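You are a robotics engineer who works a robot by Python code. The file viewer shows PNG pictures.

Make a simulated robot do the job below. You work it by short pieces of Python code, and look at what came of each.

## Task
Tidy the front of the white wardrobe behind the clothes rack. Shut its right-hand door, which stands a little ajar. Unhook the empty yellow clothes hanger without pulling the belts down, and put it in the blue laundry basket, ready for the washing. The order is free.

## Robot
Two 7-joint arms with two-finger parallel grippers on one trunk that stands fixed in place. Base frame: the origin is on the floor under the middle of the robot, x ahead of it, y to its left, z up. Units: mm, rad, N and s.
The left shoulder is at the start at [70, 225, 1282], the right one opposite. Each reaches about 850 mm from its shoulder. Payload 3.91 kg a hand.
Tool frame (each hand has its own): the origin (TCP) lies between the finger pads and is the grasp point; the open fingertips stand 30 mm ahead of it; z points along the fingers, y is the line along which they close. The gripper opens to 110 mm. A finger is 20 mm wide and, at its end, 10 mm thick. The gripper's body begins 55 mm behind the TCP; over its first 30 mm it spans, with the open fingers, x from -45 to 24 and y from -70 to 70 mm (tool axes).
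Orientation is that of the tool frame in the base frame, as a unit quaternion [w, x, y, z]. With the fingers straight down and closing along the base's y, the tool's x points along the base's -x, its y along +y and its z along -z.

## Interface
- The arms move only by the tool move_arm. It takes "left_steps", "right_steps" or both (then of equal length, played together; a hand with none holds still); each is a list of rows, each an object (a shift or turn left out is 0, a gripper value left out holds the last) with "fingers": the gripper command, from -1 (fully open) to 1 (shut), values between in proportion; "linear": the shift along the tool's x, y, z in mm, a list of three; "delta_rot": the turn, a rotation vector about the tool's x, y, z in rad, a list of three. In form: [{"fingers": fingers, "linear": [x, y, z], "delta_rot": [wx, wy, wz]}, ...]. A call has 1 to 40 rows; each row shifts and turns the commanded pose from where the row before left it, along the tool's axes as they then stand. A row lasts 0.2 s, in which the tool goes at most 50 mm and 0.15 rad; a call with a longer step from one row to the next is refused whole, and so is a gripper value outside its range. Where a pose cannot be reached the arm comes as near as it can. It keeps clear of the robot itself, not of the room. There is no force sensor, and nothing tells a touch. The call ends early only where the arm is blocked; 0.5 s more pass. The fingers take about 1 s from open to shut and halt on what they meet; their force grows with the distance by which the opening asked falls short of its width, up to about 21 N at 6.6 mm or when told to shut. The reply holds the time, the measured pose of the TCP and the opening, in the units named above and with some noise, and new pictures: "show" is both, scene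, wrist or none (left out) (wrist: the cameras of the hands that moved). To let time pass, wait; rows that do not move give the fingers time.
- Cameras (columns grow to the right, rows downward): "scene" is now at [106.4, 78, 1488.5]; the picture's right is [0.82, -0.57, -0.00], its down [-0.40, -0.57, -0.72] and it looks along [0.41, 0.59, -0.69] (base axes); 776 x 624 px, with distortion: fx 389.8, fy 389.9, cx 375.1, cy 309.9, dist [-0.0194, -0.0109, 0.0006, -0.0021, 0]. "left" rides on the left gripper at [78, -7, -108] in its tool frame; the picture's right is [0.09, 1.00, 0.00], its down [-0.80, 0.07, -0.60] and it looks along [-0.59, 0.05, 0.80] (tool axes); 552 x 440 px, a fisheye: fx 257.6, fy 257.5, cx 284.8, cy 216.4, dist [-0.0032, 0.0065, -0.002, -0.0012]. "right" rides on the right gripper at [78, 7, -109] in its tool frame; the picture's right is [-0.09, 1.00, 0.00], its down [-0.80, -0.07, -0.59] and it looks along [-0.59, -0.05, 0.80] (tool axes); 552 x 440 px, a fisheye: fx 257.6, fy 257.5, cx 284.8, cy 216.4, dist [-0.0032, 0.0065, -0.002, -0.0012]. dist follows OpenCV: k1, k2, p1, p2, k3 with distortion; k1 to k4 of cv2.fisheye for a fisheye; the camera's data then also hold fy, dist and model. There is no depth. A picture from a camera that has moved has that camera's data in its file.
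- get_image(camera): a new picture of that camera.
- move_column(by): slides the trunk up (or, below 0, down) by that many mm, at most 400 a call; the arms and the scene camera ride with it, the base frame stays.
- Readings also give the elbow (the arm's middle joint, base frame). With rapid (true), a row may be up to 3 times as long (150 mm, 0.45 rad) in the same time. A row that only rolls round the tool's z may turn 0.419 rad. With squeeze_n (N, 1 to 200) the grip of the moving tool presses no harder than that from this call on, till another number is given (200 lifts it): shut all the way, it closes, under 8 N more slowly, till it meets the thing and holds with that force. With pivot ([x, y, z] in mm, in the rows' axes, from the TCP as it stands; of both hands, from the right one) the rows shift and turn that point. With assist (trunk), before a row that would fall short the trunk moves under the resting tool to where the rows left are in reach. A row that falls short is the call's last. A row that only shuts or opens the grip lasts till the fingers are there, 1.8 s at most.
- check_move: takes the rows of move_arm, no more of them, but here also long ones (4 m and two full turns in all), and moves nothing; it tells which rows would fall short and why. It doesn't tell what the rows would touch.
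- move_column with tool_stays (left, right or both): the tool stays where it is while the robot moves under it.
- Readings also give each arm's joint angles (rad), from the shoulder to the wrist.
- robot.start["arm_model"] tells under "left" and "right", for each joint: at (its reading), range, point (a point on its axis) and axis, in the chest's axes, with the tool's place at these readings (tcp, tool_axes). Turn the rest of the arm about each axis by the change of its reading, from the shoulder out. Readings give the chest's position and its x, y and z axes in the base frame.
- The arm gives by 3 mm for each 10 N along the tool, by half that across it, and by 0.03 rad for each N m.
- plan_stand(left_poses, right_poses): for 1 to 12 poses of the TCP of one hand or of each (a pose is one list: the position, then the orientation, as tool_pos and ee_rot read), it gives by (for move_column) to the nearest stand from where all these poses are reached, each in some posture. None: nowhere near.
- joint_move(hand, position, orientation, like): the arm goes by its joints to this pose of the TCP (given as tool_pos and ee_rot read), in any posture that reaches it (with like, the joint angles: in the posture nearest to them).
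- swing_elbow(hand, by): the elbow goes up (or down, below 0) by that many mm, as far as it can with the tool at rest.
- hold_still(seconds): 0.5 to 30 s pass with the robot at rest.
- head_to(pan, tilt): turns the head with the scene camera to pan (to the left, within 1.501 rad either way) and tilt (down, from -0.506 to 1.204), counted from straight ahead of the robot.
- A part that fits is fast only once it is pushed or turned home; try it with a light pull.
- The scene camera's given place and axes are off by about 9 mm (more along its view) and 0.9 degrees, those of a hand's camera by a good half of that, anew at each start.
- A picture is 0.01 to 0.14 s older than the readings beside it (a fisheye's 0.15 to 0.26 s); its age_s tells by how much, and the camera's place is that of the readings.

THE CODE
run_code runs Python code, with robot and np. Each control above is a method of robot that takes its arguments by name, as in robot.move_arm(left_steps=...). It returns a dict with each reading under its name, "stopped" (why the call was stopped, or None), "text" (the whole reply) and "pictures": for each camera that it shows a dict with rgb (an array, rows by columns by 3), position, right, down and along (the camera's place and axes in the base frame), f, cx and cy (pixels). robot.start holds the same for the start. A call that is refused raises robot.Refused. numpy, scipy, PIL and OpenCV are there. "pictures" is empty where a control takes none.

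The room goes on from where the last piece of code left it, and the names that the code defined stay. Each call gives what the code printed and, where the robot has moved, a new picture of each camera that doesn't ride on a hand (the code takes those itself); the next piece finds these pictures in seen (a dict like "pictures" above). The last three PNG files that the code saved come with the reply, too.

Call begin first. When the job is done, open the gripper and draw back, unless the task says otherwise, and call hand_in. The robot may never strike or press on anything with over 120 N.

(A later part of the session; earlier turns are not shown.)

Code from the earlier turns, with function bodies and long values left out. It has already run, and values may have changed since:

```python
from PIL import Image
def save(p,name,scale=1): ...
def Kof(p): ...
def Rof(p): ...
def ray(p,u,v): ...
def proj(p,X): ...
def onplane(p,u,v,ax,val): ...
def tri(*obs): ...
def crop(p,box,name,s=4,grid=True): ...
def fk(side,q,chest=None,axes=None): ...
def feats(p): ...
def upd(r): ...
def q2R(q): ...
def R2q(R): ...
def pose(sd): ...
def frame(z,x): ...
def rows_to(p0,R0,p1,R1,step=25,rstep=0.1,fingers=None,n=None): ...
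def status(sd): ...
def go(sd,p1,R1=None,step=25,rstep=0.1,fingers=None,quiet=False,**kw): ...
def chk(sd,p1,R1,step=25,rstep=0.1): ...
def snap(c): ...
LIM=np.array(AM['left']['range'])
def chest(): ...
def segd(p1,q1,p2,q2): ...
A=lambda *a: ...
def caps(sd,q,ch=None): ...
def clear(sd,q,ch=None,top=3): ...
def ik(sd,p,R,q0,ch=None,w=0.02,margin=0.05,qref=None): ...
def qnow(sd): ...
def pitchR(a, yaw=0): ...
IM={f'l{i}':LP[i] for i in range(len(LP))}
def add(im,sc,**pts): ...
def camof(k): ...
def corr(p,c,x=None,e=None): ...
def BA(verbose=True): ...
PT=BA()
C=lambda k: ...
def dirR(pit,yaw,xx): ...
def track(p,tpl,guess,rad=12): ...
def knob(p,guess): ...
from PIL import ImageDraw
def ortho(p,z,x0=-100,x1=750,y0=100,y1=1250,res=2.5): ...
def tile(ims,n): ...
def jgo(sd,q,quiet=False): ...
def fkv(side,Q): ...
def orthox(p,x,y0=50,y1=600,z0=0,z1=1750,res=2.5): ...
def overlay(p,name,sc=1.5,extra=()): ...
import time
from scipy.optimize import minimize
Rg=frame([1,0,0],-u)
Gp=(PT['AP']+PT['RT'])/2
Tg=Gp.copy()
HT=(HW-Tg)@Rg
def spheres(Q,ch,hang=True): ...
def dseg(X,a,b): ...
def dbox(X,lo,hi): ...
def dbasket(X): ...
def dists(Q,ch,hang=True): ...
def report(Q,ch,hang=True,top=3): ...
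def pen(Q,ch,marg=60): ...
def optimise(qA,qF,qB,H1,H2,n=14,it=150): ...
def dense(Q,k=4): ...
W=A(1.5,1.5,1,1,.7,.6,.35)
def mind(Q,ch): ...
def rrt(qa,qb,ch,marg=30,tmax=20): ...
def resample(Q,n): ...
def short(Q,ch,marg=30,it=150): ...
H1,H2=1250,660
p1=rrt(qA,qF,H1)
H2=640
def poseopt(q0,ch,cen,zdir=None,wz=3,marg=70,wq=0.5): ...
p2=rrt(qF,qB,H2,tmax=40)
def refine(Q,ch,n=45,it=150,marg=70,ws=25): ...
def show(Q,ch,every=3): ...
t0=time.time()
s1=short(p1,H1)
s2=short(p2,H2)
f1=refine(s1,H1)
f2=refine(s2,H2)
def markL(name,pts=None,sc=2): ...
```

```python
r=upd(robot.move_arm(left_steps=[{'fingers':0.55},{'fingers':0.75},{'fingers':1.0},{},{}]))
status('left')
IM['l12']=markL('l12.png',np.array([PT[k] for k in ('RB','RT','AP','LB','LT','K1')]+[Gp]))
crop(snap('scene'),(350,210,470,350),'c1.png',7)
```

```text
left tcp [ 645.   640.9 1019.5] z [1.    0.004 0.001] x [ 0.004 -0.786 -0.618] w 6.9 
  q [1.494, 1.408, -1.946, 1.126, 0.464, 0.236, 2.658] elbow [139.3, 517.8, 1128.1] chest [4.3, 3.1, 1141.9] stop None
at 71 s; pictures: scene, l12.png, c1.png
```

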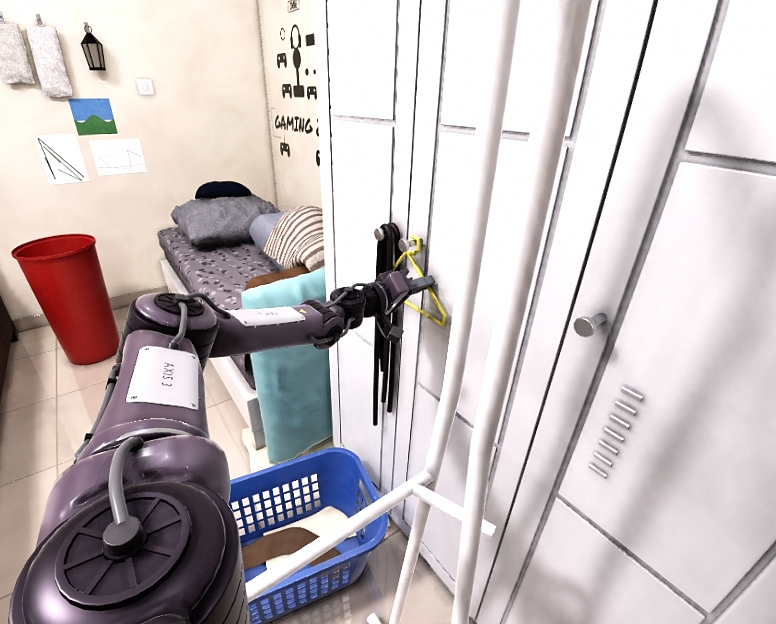

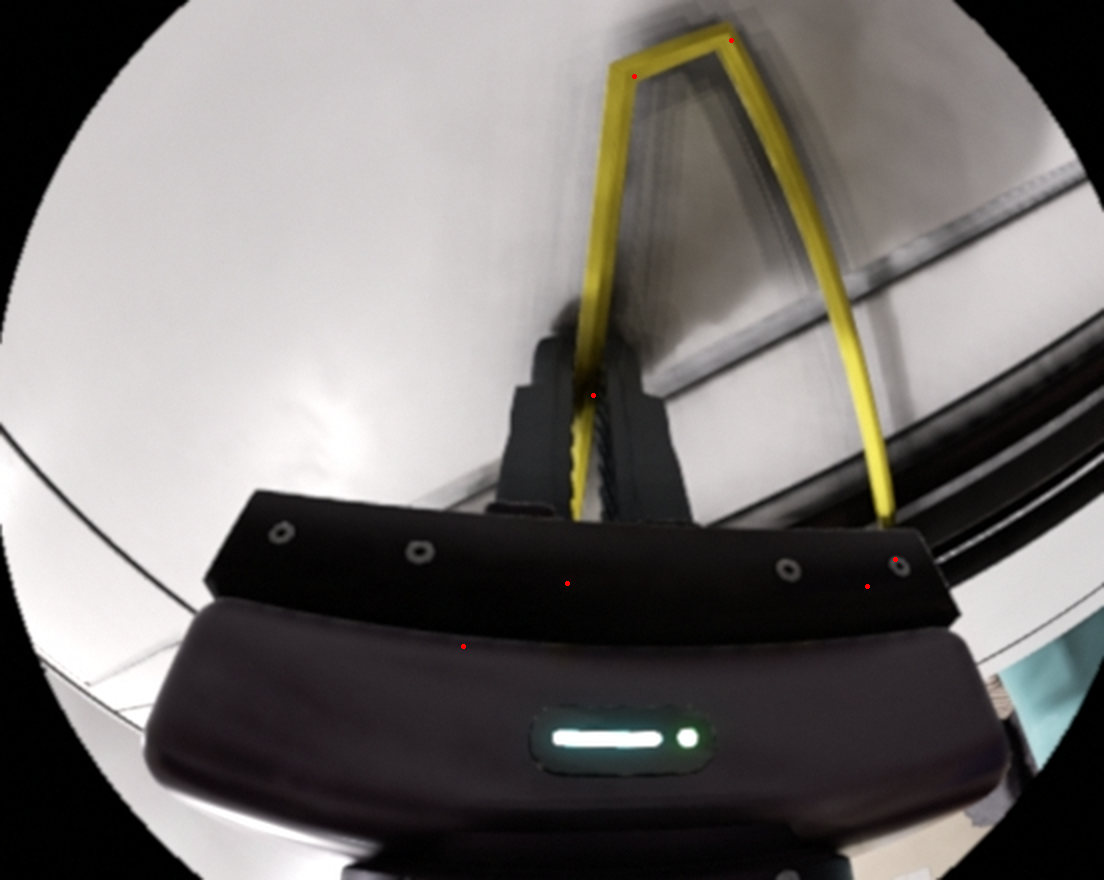

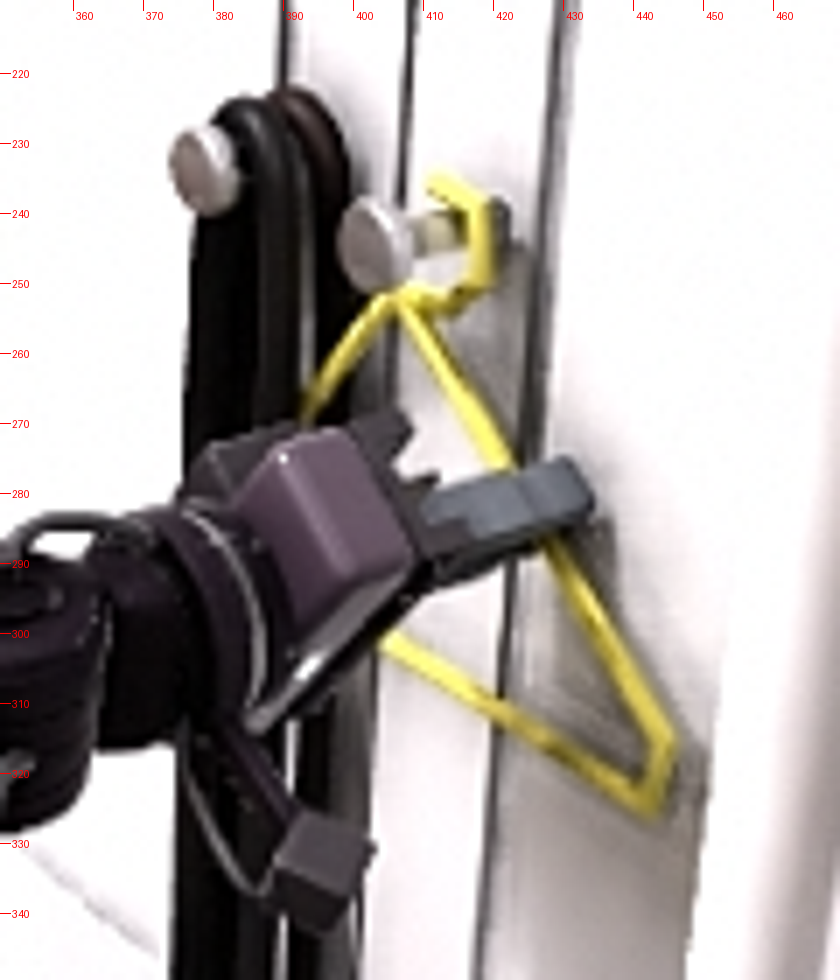

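```python
def shift(sd,d,step=5,**kw):
    T,R=pose(sd); d=np.array(d,float); n=max(1,int(np.ceil(np.linalg.norm(d)/step)))
    return upd(robot.move_arm(**{sd+'_steps':[{'linear':[float(v) for v in R.T@d/n]}]*n},**kw))
Tgr,Rgr=pose('left')
r=shift('left',[-0.5,-2,6],2); crop(snap('scene'),(350,210,470,350),'c1.png',6)
r=shift('left',[0,-28,0],3); status('left')
crop(snap('scene'),(350,210,470,350),'c2.png',6); IM['l13']=markL('l13.png')
```

```text
left tcp [ 646.   611.2 1026.1] z [ 1.     0.006 -0.001] x [ 0.004 -0.788 -0.616] w 6.9 
  q [1.518, 1.454, -1.918, 1.265, 0.407, 0.159, 2.59] elbow [123.9, 522.9, 1130.3] chest [4.5, 3.1, 1141.9] stop None
at 75 s; pictures: scene, c1.png, c2.png, l13.png
```

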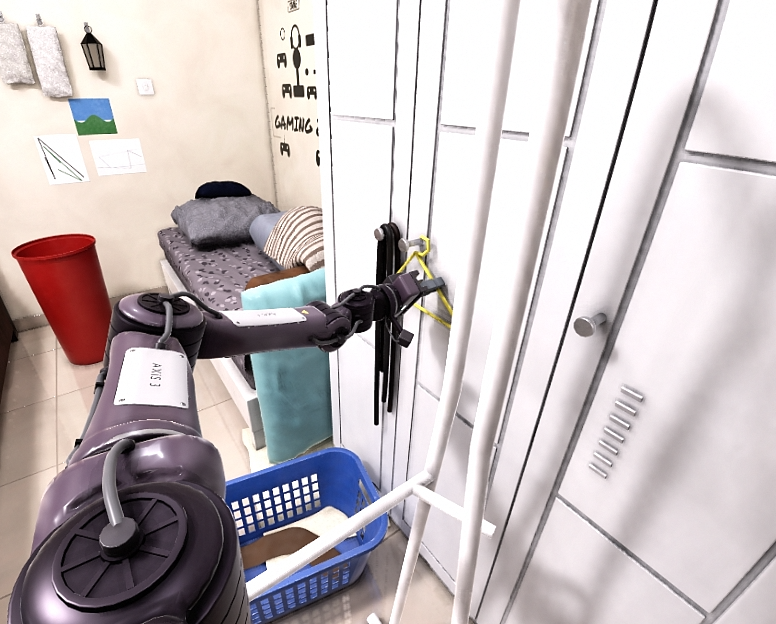

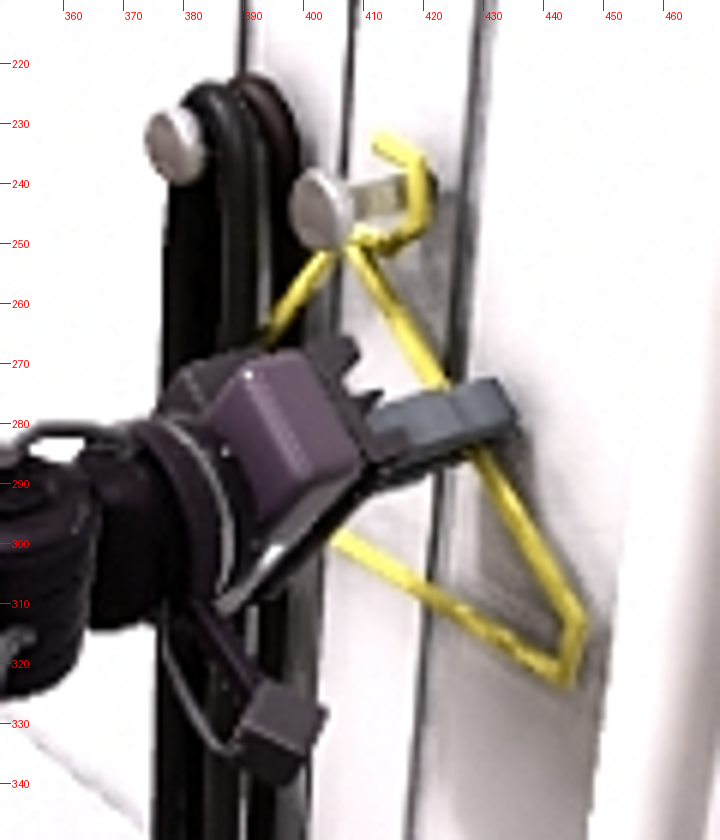

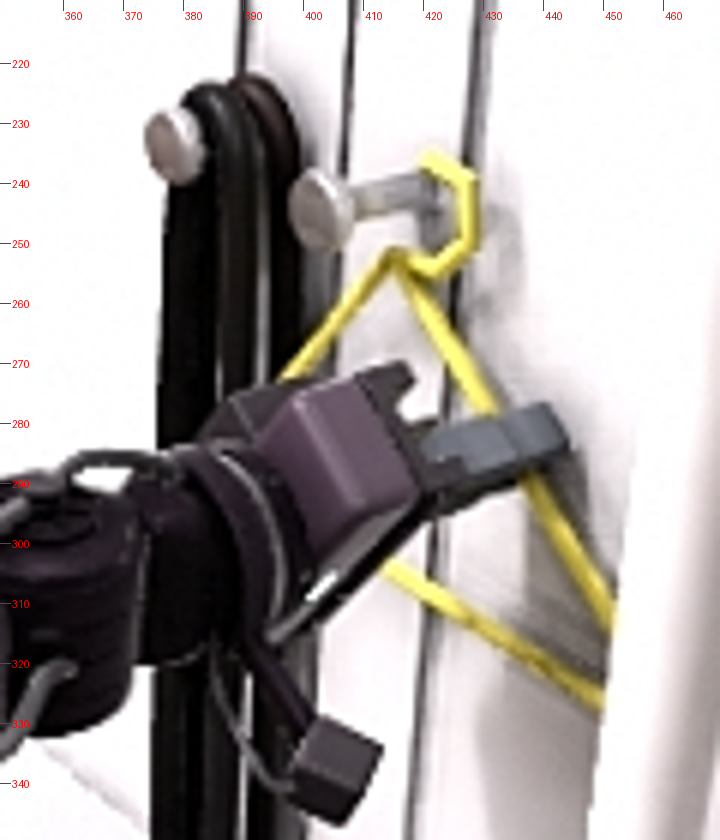

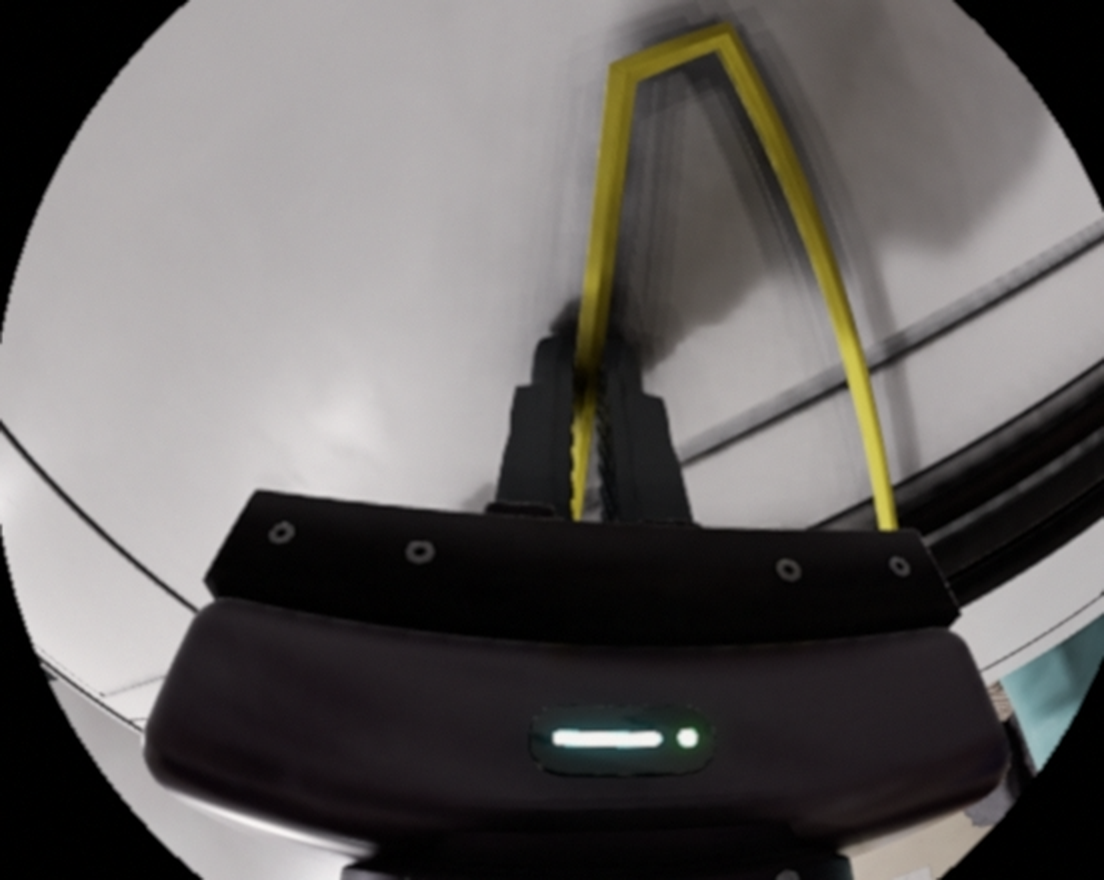

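```python
r=shift('left',[-1,-50,0],4); status('left')
crop(snap('scene'),(350,210,490,370),'c1.png',5)
if not r['stopped']:
    r=shift('left',[-25,0,0],4); status('left')
crop(snap('scene'),(350,210,490,370),'c2.png',5); IM['l14']=markL('l14.png'); print(report(qnow('left'),1141))
```

```text
left tcp [ 644.4  560.9 1025.9] z [ 1.     0.006 -0.001] x [ 0.004 -0.788 -0.616] w 6.9 
  q [1.51, 1.491, -1.89, 1.45, 0.382, 0.028, 2.517] elbow [112.3, 523.6, 1132.7] chest [4.4, 3.0, 1141.9] stop None
left tcp [ 619.4  561.6 1025.4] z [1.    0.003 0.   ] x [ 0.003 -0.788 -0.616] w 6.9 
  q [1.501, 1.576, -1.88, 1.538, 0.384, 0.031, 2.489] elbow [85.9, 524.3, 1135.9] chest [4.2, 3.1, 1141.9] stop None
[(-29, 'wardrobe', 'hand'), (82, 'upF', 'hand'), (83, 'upFl', 'hand')]
at 80 s; pictures: scene, c1.png, c2.png, l14.png
```

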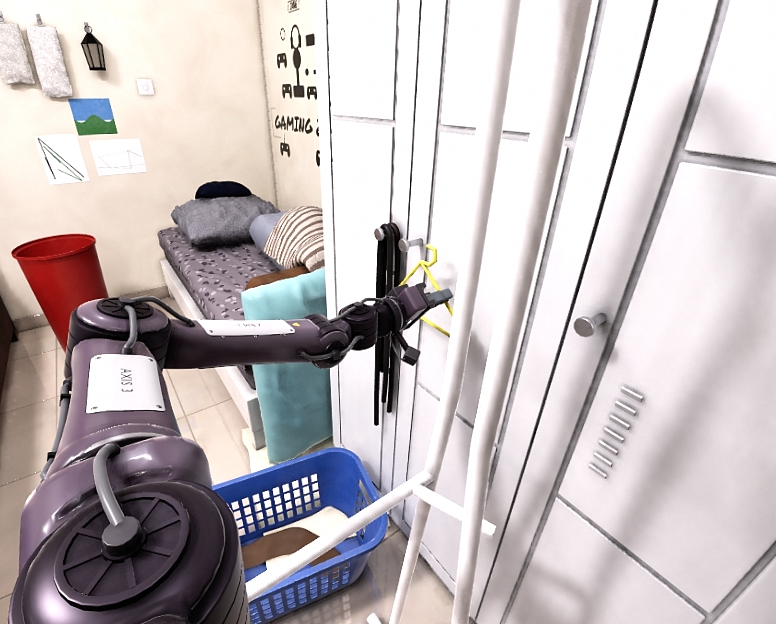

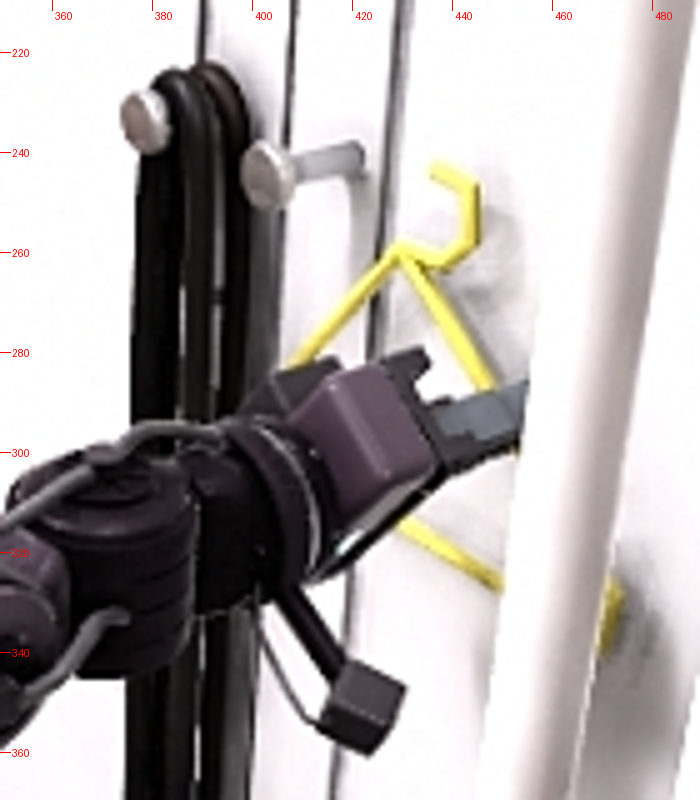

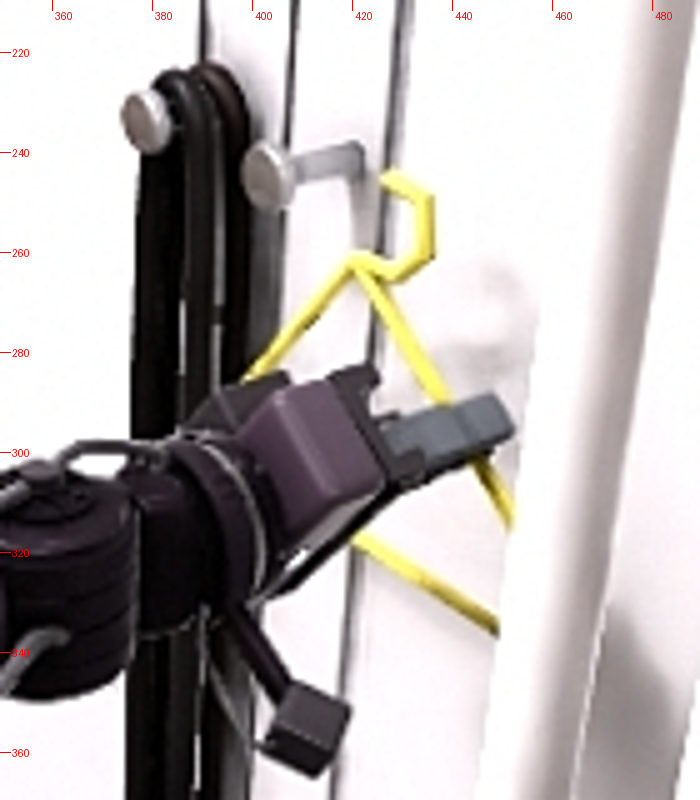

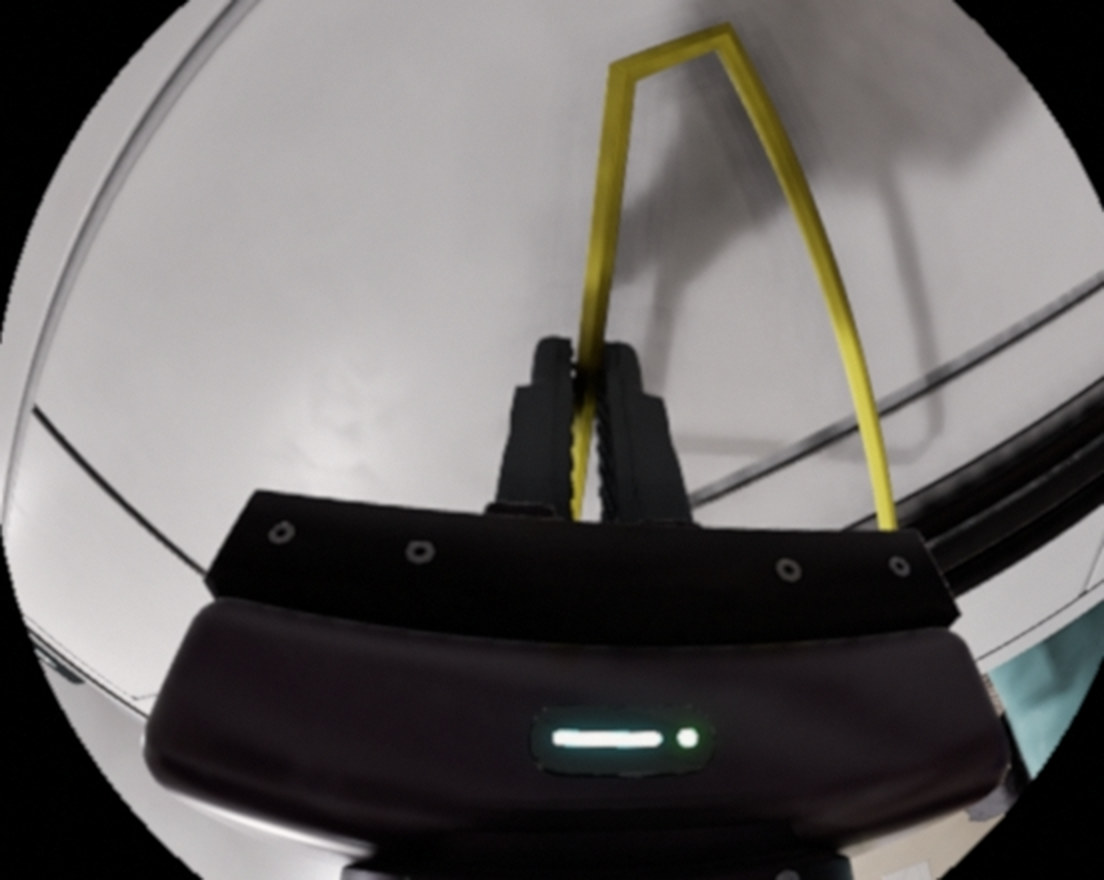

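```python
r=shift('left',[-60,3,0],10)
if not r['stopped']: r=go('left',A(470,600,1040),Rg,step=15)
print(report(qnow('left'),1141), qnow('left')-f1[0])
if not r['stopped']:
    r=upd(robot.move_column(by=108)); status('left'); status('right')
IM['l15']=markL('l15.png',sc=1)
```

```text
left tcp [ 470.1  598.7 1039.1] z [ 1.    -0.006  0.004] x [-0.002 -0.785 -0.62 ] w 6.9 
  q [1.426, 2.04, -1.827, 1.819, 0.389, 0.241, 2.442] elbow [-47.8, 499.3, 1147.8] chest [2.2, 2.8, 1137.4] stop None
[(120, 'wardrobe', 'hand'), (142, 'chest', 'upper'), (142, 'upF', 'hanger')] [-0.019  0.013  0.015  0.018  0.009  0.001  0.003]
left tcp [ 469.   600.1 1146.4] z [ 1.    -0.004  0.004] x [-0.001 -0.784 -0.621] w 6.9 
  q [1.442, 2.046, -1.834, 1.822, 0.379, 0.243, 2.436] elbow [-51.6, 499.3, 1255.7] chest [3.1, 4.1, 1246.2] stop None
right tcp [ 500.     7.  1398.2] z [ 0.569  0.102 -0.816] x [-0.184 -0.951 -0.248] w 0.0 
  q [2.749, 0.173, -1.913, 1.426, -1.307, 0.62, 1.566] elbow [189.5, -258.9, 1520.7] chest [3.1, 4.1, 1246.2] stop None
at 86 s; pictures: scene, l15.png
```

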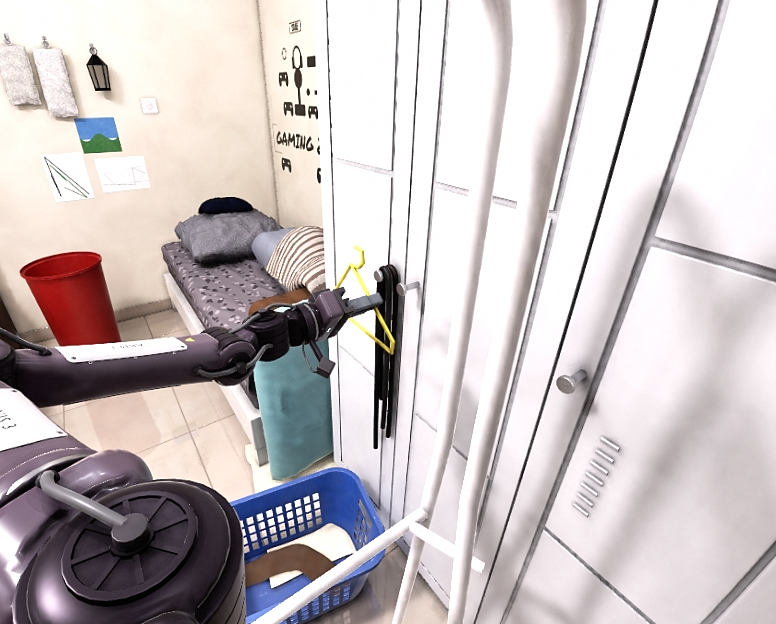

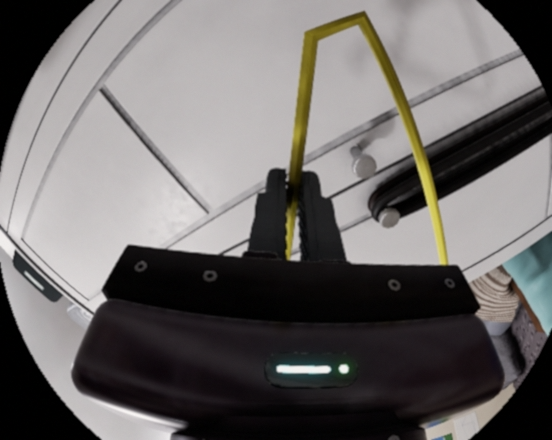

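```python
def follow(Q,idx,minc=25,hang=True,maxdq=0.15):
    for i in idx:
        ch=chest()[0][2]; q=qnow('left'); rep=report(np.linspace(q,Q[i],10),ch,hang,top=2)
        if rep[0][0]<minc: print('too near',i,rep); return False
        try: r=jgo('left',Q[i],quiet=True)
        except robot.Refused as e: print('refused',i,e); return False
        print('   ',i,'tcp',pose('left')[0],'w',r['left_gripper_width'],'ch',round(chest()[0][2]),report(qnow('left'),chest()[0][2],hang,top=2))
        if r['stopped'] or np.abs(qnow('left')-Q[i]).max()>maxdq or (hang and r['left_gripper_width']<4): print('STOP',r['stopped']); return False
    return True
r=upd(robot.head_to(pan=0.95,tilt=0.95))
ok=follow(f1,[3,6,9])
IM['l16']=markL('l16.png',sc=2)
```

```text
t 88.5 dq [-0.046 -0.008  0.025 -0.001  0.034 -0.006  0.017]
    3 tcp [ 450.5  540.4 1080.5] w 6.9 ch 1244 [(106, 'wardrobe', 'hanger'), (110, 'upF', 'hanger')]
  t 89.6 dq [-0.018 -0.012 -0.004 -0.007  0.027 -0.006  0.004]
    6 tcp [ 394.5  485.4 1014.5] w 6.9 ch 1247 [(73, 'upF', 'hanger'), (102, 'upFl', 'hand')]
  t 90.7 dq [-0.005  0.001  0.005  0.001 -0.002 -0.002 -0.001]
    9 tcp [313.6 427.8 982.2] w 6.9 ch 1247 [(74, 'midbar', 'hanger'), (85, 'upF', 'hanger')]
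at 91 s; pictures: scene, l16.png
```

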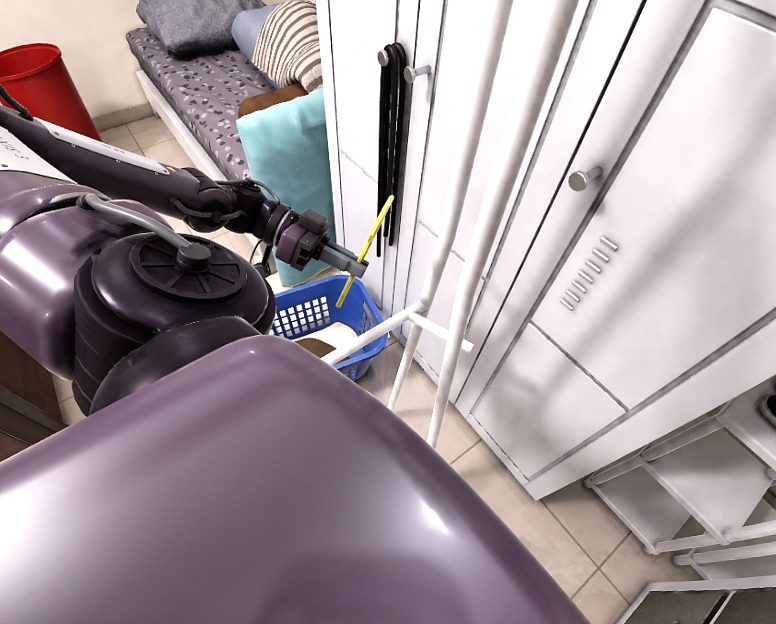

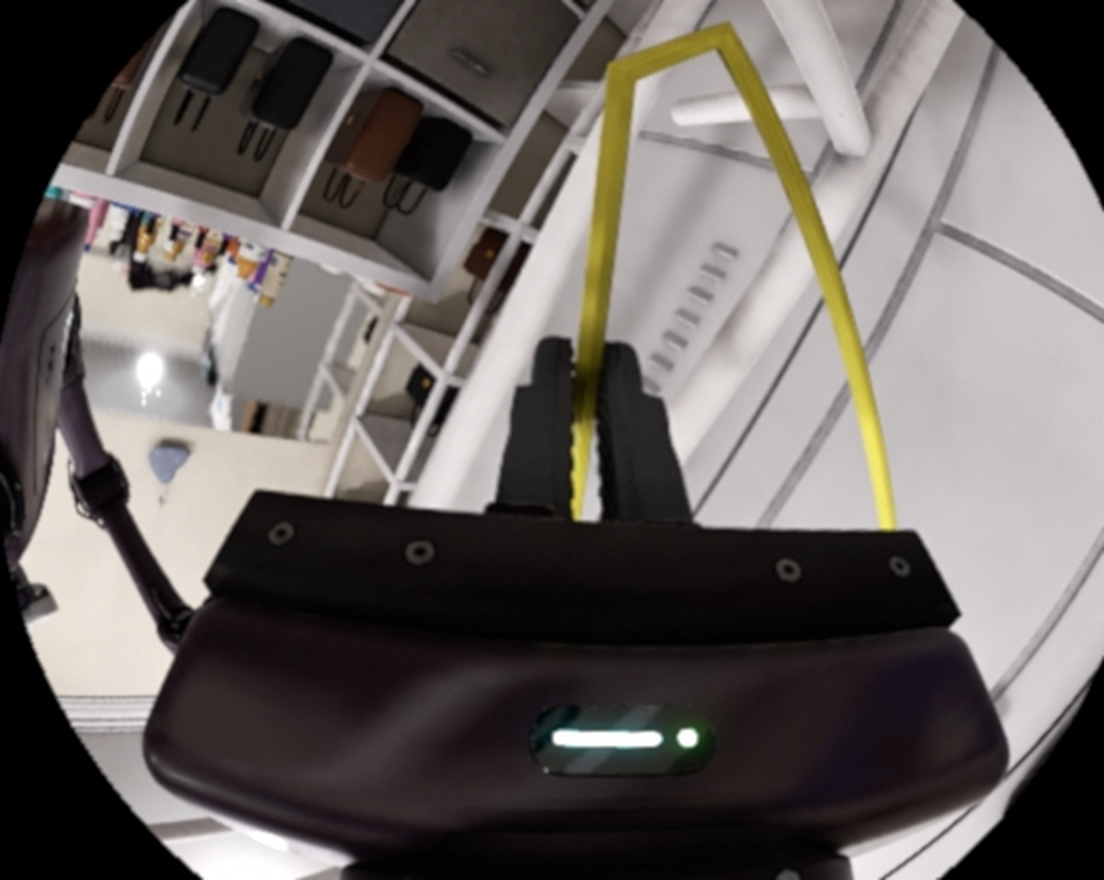

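```python
def boxedges(lo,hi):
    c=[A(x,y,z) for x in (lo[0],hi[0]) for y in (lo[1],hi[1]) for z in (lo[2],hi[2])]
    return [(a,b,0) for i,a in enumerate(c) for b in c[i+1:] if (a!=b).sum()==1]
def body():
    ch=chest()[0][2]; th=np.linspace(0,2*np.pi,25); cir=[A(290*np.cos(t),290*np.sin(t),300) for t in th]
    return boxedges(A(-30,-150,ch-170),A(155,150,ch+100))+boxedges(A(-170,-110,300),A(-10,110,ch+200))+[(a,b,0) for a,b in zip(cir[:-1],cir[1:])]
ok=follow(f1,[11,13])
IM['l17']=snap('left'); overlay(C('l17'),'c1.png',2,body())
if ok: ok=follow(f1,[15])
IM['l18']=snap('left'); overlay(C('l18'),'c2.png',2,body())
```

```text
t 91.8 dq [-0.018  0.003  0.006  0.001  0.025 -0.     0.014]
    11 tcp [257.4 390.  979. ] w 6.9 ch 1247 [(66, 'midbar', 'hanger'), (71, 'upF', 'hanger')]
  t 92.7 dq [-0.022 -0.001  0.009  0.005  0.029 -0.002  0.012]
    13 tcp [219.  342.6 960.2] w 6.9 ch 1247 [(73, 'upFl', 'hanger'), (79, 'midbar', 'hanger')]
  t 93.6 dq [-0.012  0.001  0.002 -0.     0.01  -0.001 -0.003]
    15 tcp [188.1 292.3 950.9] w 6.9 ch 1247 [(66, 'midbar', 'hand'), (72, 'upNl', 'hanger')]
at 94 s; pictures: scene, c1.png, c2.png
```

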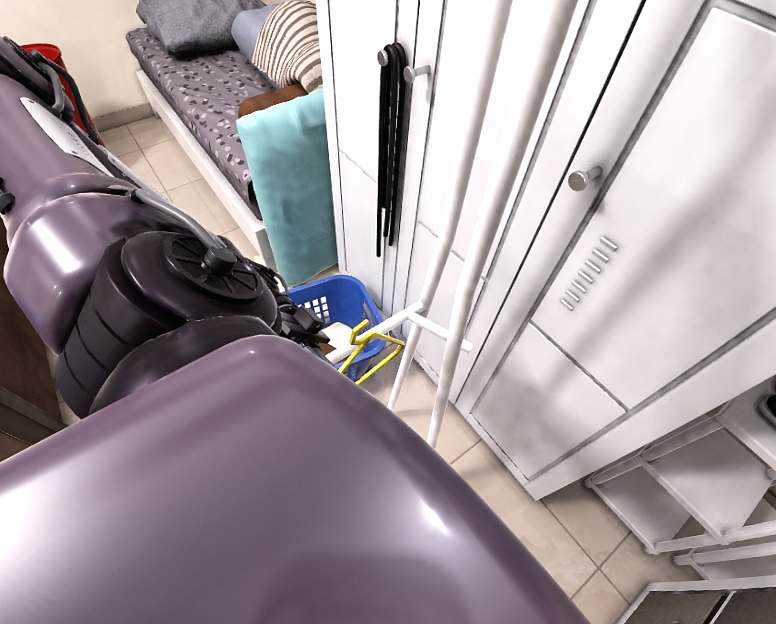

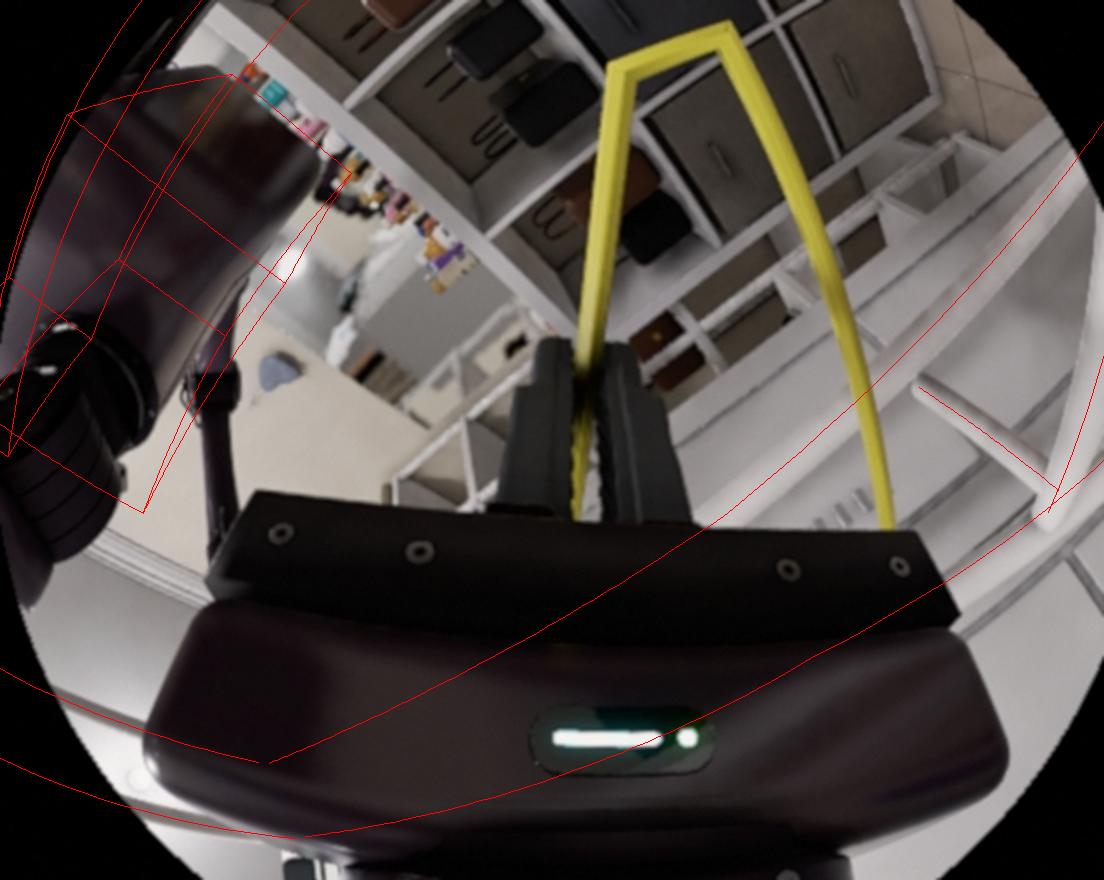

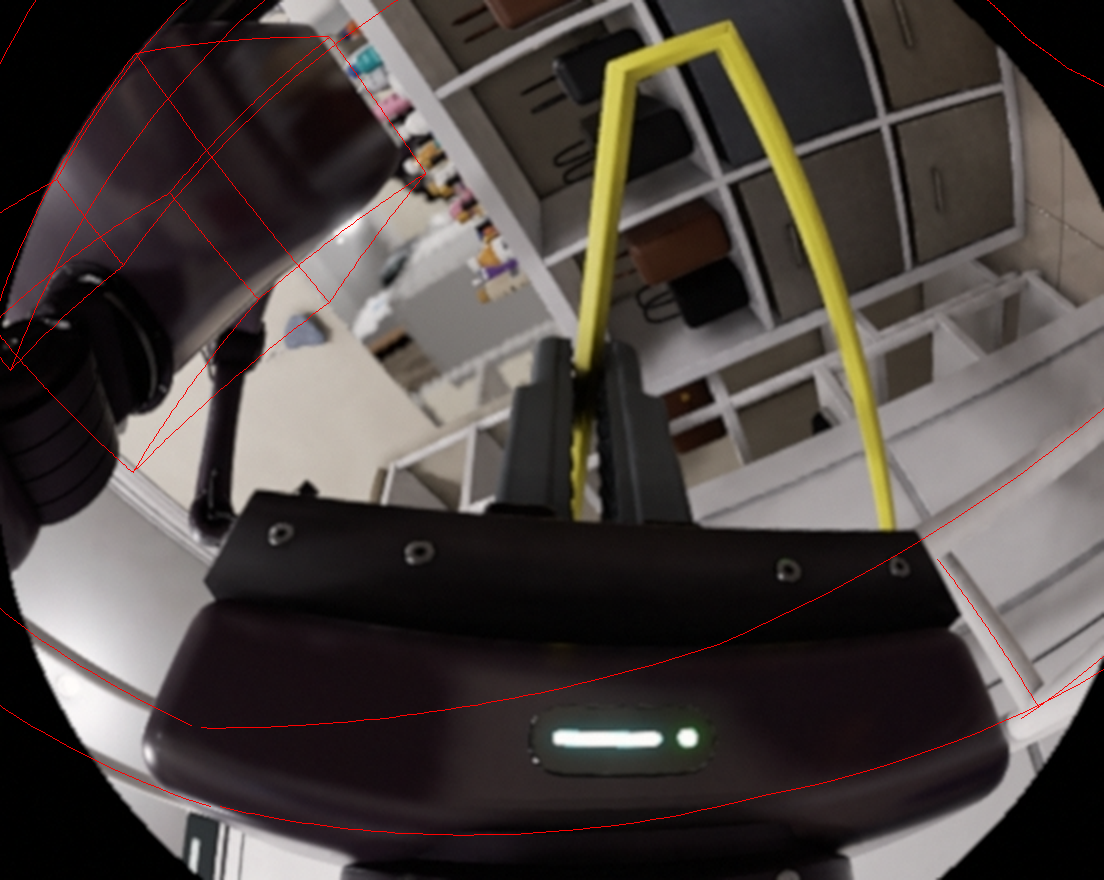

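```python
ok=follow(f1,[17,19,21,24,27,30])
IM['l19']=snap('left'); overlay(C('l19'),'c1.png',1.6,body())
IM['r8']=snap('right'); save(IM['r8'],'c2.png',1.6)
r=upd(robot.head_to(pan=0.3,tilt=1.0))
```

```text
t 95.0 dq [ 0.024  0.001 -0.024  0.003  0.002 -0.004 -0.   ]
    17 tcp [191.  246.9 951.9] w 6.9 ch 1247 [(68, 'upNl', 'hanger'), (70, 'midbar', 'hand')]
  t 95.9 dq [ 0.074  0.    -0.072 -0.006  0.     0.003  0.001]
    19 tcp [212.4 210.1 948.8] w 6.9 ch 1248 [(68, 'midbar', 'w6'), (73, 'upNl', 'hanger')]
  t 97.5 dq [ 0.101  0.002 -0.108  0.002  0.016 -0.002  0.003]
    21 tcp [232.7 167.2 948.8] w 6.9 ch 1248 [(68, 'midbar', 'w6'), (91, 'upNl', 'hand')]
  t 98.6 dq [-0.043 -0.004  0.043 -0.004 -0.017 -0.006 -0.019]
    24 tcp [247.3 108.  945.7] w 6.9 ch 1249 [(80, 'midbar', 'w6'), (88, 'upNl', 'w6')]
  t 99.6 dq [-0.045  0.004  0.062  0.    -0.045 -0.002 -0.021]
    27 tcp [257.7  49.9 956.7] w 6.9 ch 1248 [(69, 'upNl', 'w6'), (82, 'upN', 'w6')]
  t 100.7 dq [-0.064  0.001  0.086 -0.003 -0.076  0.006 -0.039]
    30 tcp [276.2  -9.2 981.7] w 6.9 ch 1248 [(70, 'upNl', 'w5'), (74, 'upN', 'w5')]
at 102 s; pictures: scene, c1.png, c2.png
```

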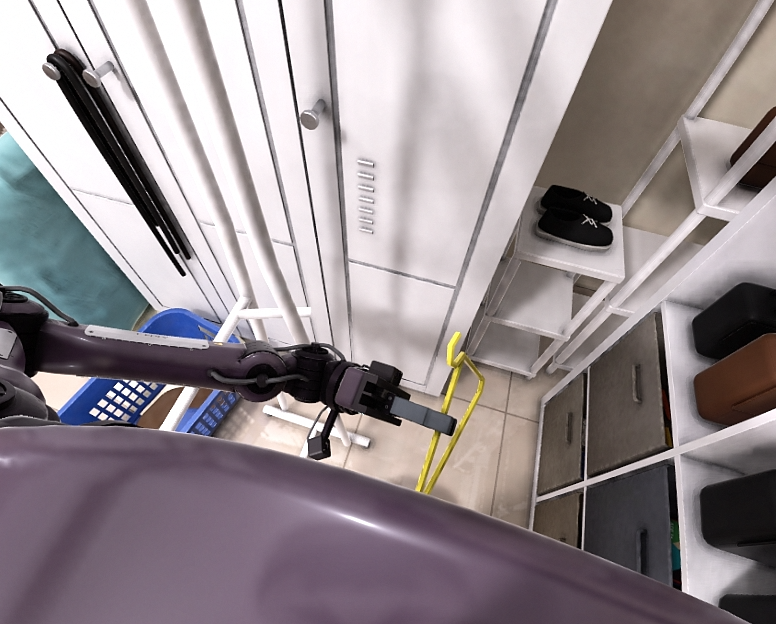

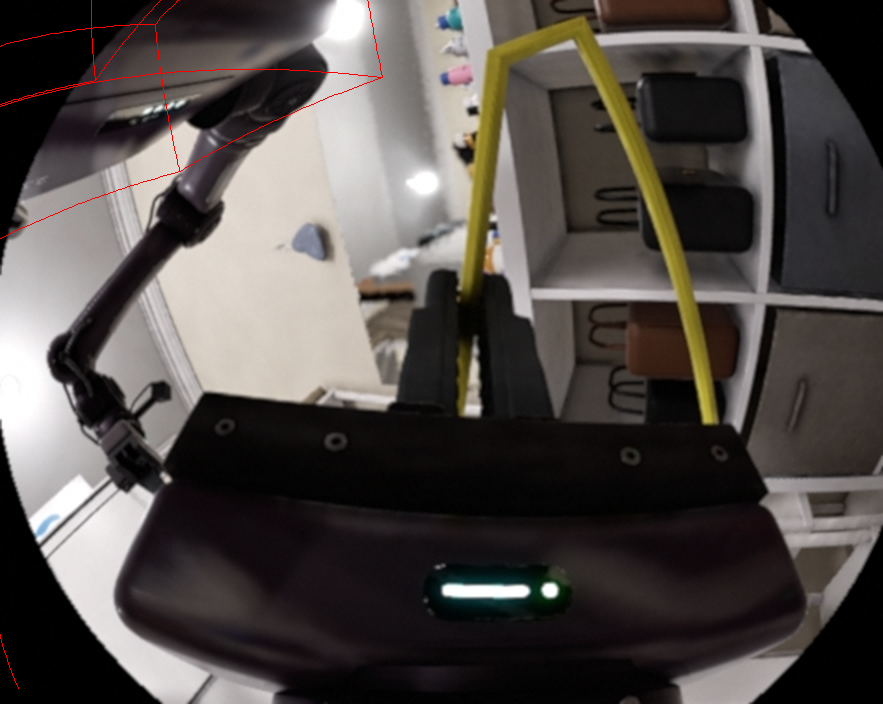

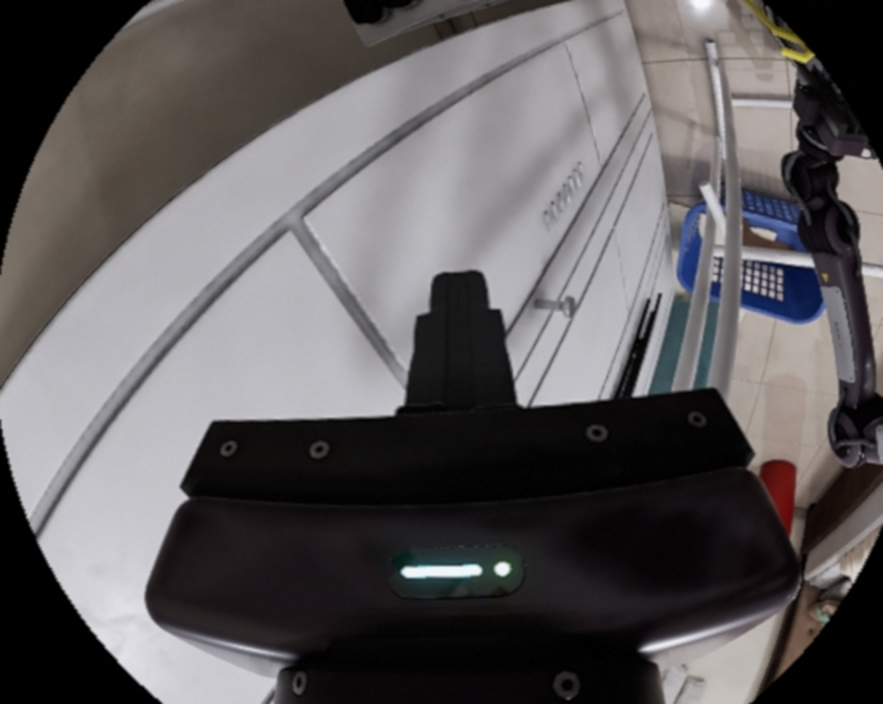

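```python
ok=follow(f1,[33,36,39,42,44])
status('left');status('right')
RP=fkv('right',qnow('right')[None])[0][0]
print(report(np.tile(qnow('left'),(40,1)),np.linspace(1250,640,40),top=6))
print([clear('right',qnow('right'),ch=c,top=2) for c in (1000,800,505)])
IM['l20']=snap('left'); overlay(C('l20'),'c1.png',1.6,body())
r=upd(robot.head_to(pan=0.8,tilt=1.0))
```

```text
t 103.3 dq [-0.053 -0.002  0.074  0.005 -0.079 -0.003 -0.043]
    33 tcp [ 296.7  -63.9 1017.3] w 6.9 ch 1247 [(76, 'upNl', 'w5'), (77, 'chest', 'hanger')]
  t 104.5 dq [-0.053 -0.002  0.077  0.004 -0.096  0.005 -0.055]
    36 tcp [ 312.7 -112.8 1057.1] w 6.9 ch 1246 [(57, 'chest', 'hanger'), (87, 'upN', 'fore')]
  t 106.3 dq [-0.046 -0.003  0.068  0.007 -0.101  0.004 -0.057]
    39 tcp [ 317.  -160.8 1106.9] w 6.9 ch 1247 [(48, 'chest', 'hanger'), (95, 'upN', 'fore')]
  t 107.5 dq [-0.04  -0.008  0.059  0.002 -0.092  0.006 -0.05 ]
    42 tcp [ 317.8 -202.7 1166.1] w 6.9 ch 1246 [(62, 'chest', 'hanger'), (82, 'upN', 'elbow')]
  t 109.2 dq [-0.041 -0.01   0.056  0.006 -0.103  0.001 -0.06 ]
    44 tcp [ 315.8 -224.7 1207.7] w 6.9 ch 1246 [(60, 'chest', 'upper'), (72, 'cabinet', 'hanger')]
left tcp [ 315.8 -224.7 1207.7] z [-0.198 -0.599  0.776] x [-0.888  0.445  0.118] w 6.9 
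  q [0.611, 0.079, -1.276, 1.672, 0.166, 0.817, 2.749] elbow [246.2, 231.4, 1003.2] chest [3.9, -0.3, 1245.6] stop None
right tcp [ 498.     7.1 1396.9] z [ 0.57   0.104 -0.815] x [-0.185 -0.95  -0.251] w 0.0 
  q [2.752, 0.166, -1.911, 1.421, -1.311, 0.623, 1.566] elbow [190.3, -257.1, 1519.1] chest [3.9, -0.3, 1245.6] stop None
[(26, 'base', 'elbow'), (60, 'chest', 'upper'), (72, 'cabinet', 'hanger'), (75, 'midbar', 'elbow'), (76, 'rarm', 'hanger'), (76, 'upNl', 'elbow')]
[[(128, 'body', 'wardrobe'), (164, 'upper', 'cabinet')], [(125, 'elbow', 'cabinet'), (128, 'body', 'wardrobe')], [(125, 'elbow', 'cabinet'), (128, 'body', 'wardrobe')]]
at 110 s; pictures: scene, c1.png
```

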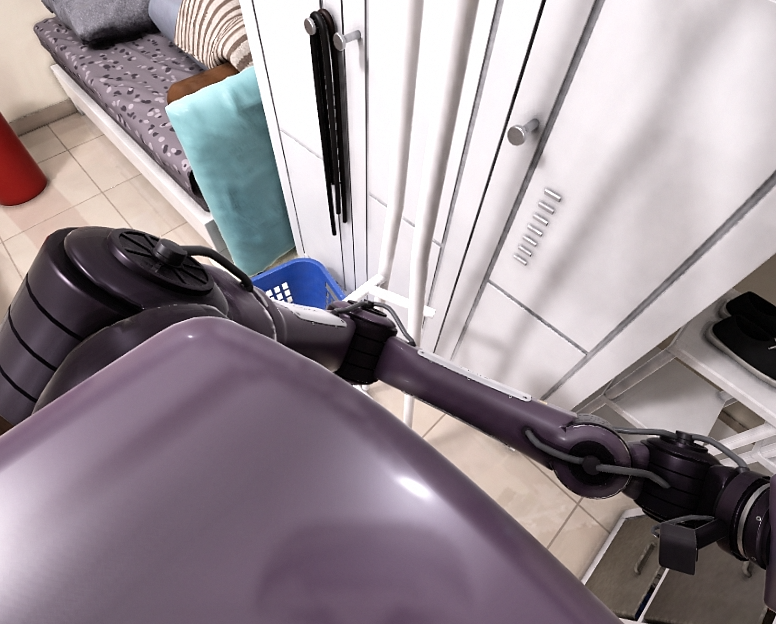

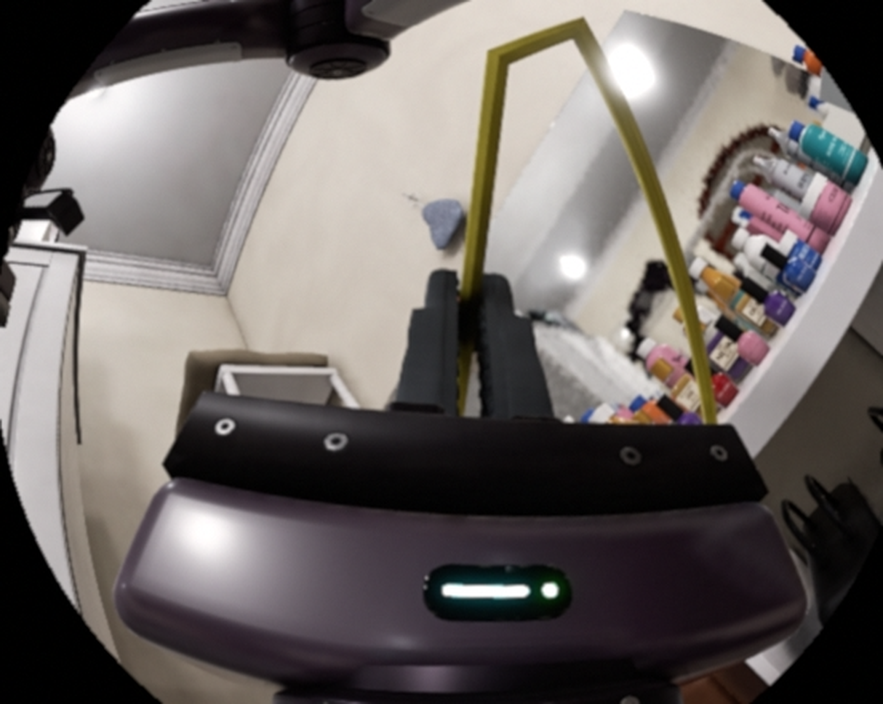

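```python
print('floor corner',onplane(C('f'),724/1.5,418/1.5,2,0),onplane(C('i'),580,580,2,0),onplane(C('r0'),338/1.6,240/1.6,2,0),onplane(C('l1'),192/1.6,256/1.6,2,0),onplane(C('l1'),165/1.6,10/1.6,2,0))
print('top corner',tri((C('a'),903/1.5,428/1.5),(C('d'),332/1.5,251/1.5),(C('l16'),433/2,296/2)))
print('cross',tri((C('f'),890/1.5,441/1.5),(C('d'),545/1.5,557/1.5),(C('r0'),207/1.6,210/1.6),(C('l18'),724/2,180/2)))
print('handle',tri((C('f'),835/1.5,362/1.5),(C('d'),468/1.5,545/1.5),(C('r0'),254/1.6,266/1.6),(C('l18'),795/2,247/2)))
T,R=pose('left'); Hh=T+HT@R.T; print(Hh.min(0),Hh.max(0))
```

```text
floor corner [ 824.362 -471.607    0.   ] [ 820.941 -473.412    0.   ] [ 809.956 -474.589    0.   ] [ 820.336 -478.752    0.   ] [ -90.298 -495.052    0.   ]
top corner (array([ 814.865, -472.591, 1115.928]), [4.8, 6.9, 11.6])
cross (array([ 440.554, -474.006,  727.376]), [2.1, 7.2, 4.4, 1.3])
handle (array([ 610.549, -458.661,  642.057]), [6.2, 1.6, 6.3, 2.9])
[ 215.791 -360.882 1122.926] [ 416.743 -198.383 1240.757]
at 110 s; pictures: none, as the robot has not moved
```

```python
tile([ortho(C(k),z,x0=-100,x1=400,y0=-350,y1=400,res=2.2) for z in (150,230,310) for k in ('l0','l1','r0','r1')],4).save('c1.png')
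r=upd(robot.move_column(by=-300)); status('left');status('right')
print(report(qnow('left'),chest()[0][2],top=5))
r=upd(robot.head_to(pan=1.1,tilt=0.7))
```

```text
left tcp [ 314.5 -223.7  908.5] z [-0.198 -0.599  0.776] x [-0.888  0.445  0.118] w 6.9 
  q [0.62, 0.08, -1.281, 1.67, 0.182, 0.815, 2.759] elbow [247.0, 229.5, 705.5] chest [4.4, -0.1, 946.3] stop None
right tcp [ 498.9    5.7 1099.1] z [ 0.57   0.104 -0.815] x [-0.185 -0.95  -0.251] w 0.0 
  q [2.749, 0.166, -1.908, 1.417, -1.316, 0.621, 1.562] elbow [191.0, -255.4, 1220.9] chest [4.4, -0.1, 946.3] stop None
[(60, 'chest', 'upper'), (73, 'cabinet', 'hanger'), (75, 'upNl', 'elbow'), (77, 'rarm', 'hanger'), (80, 'midbar', 'upper')]
at 116 s; pictures: scene, c1.png
```

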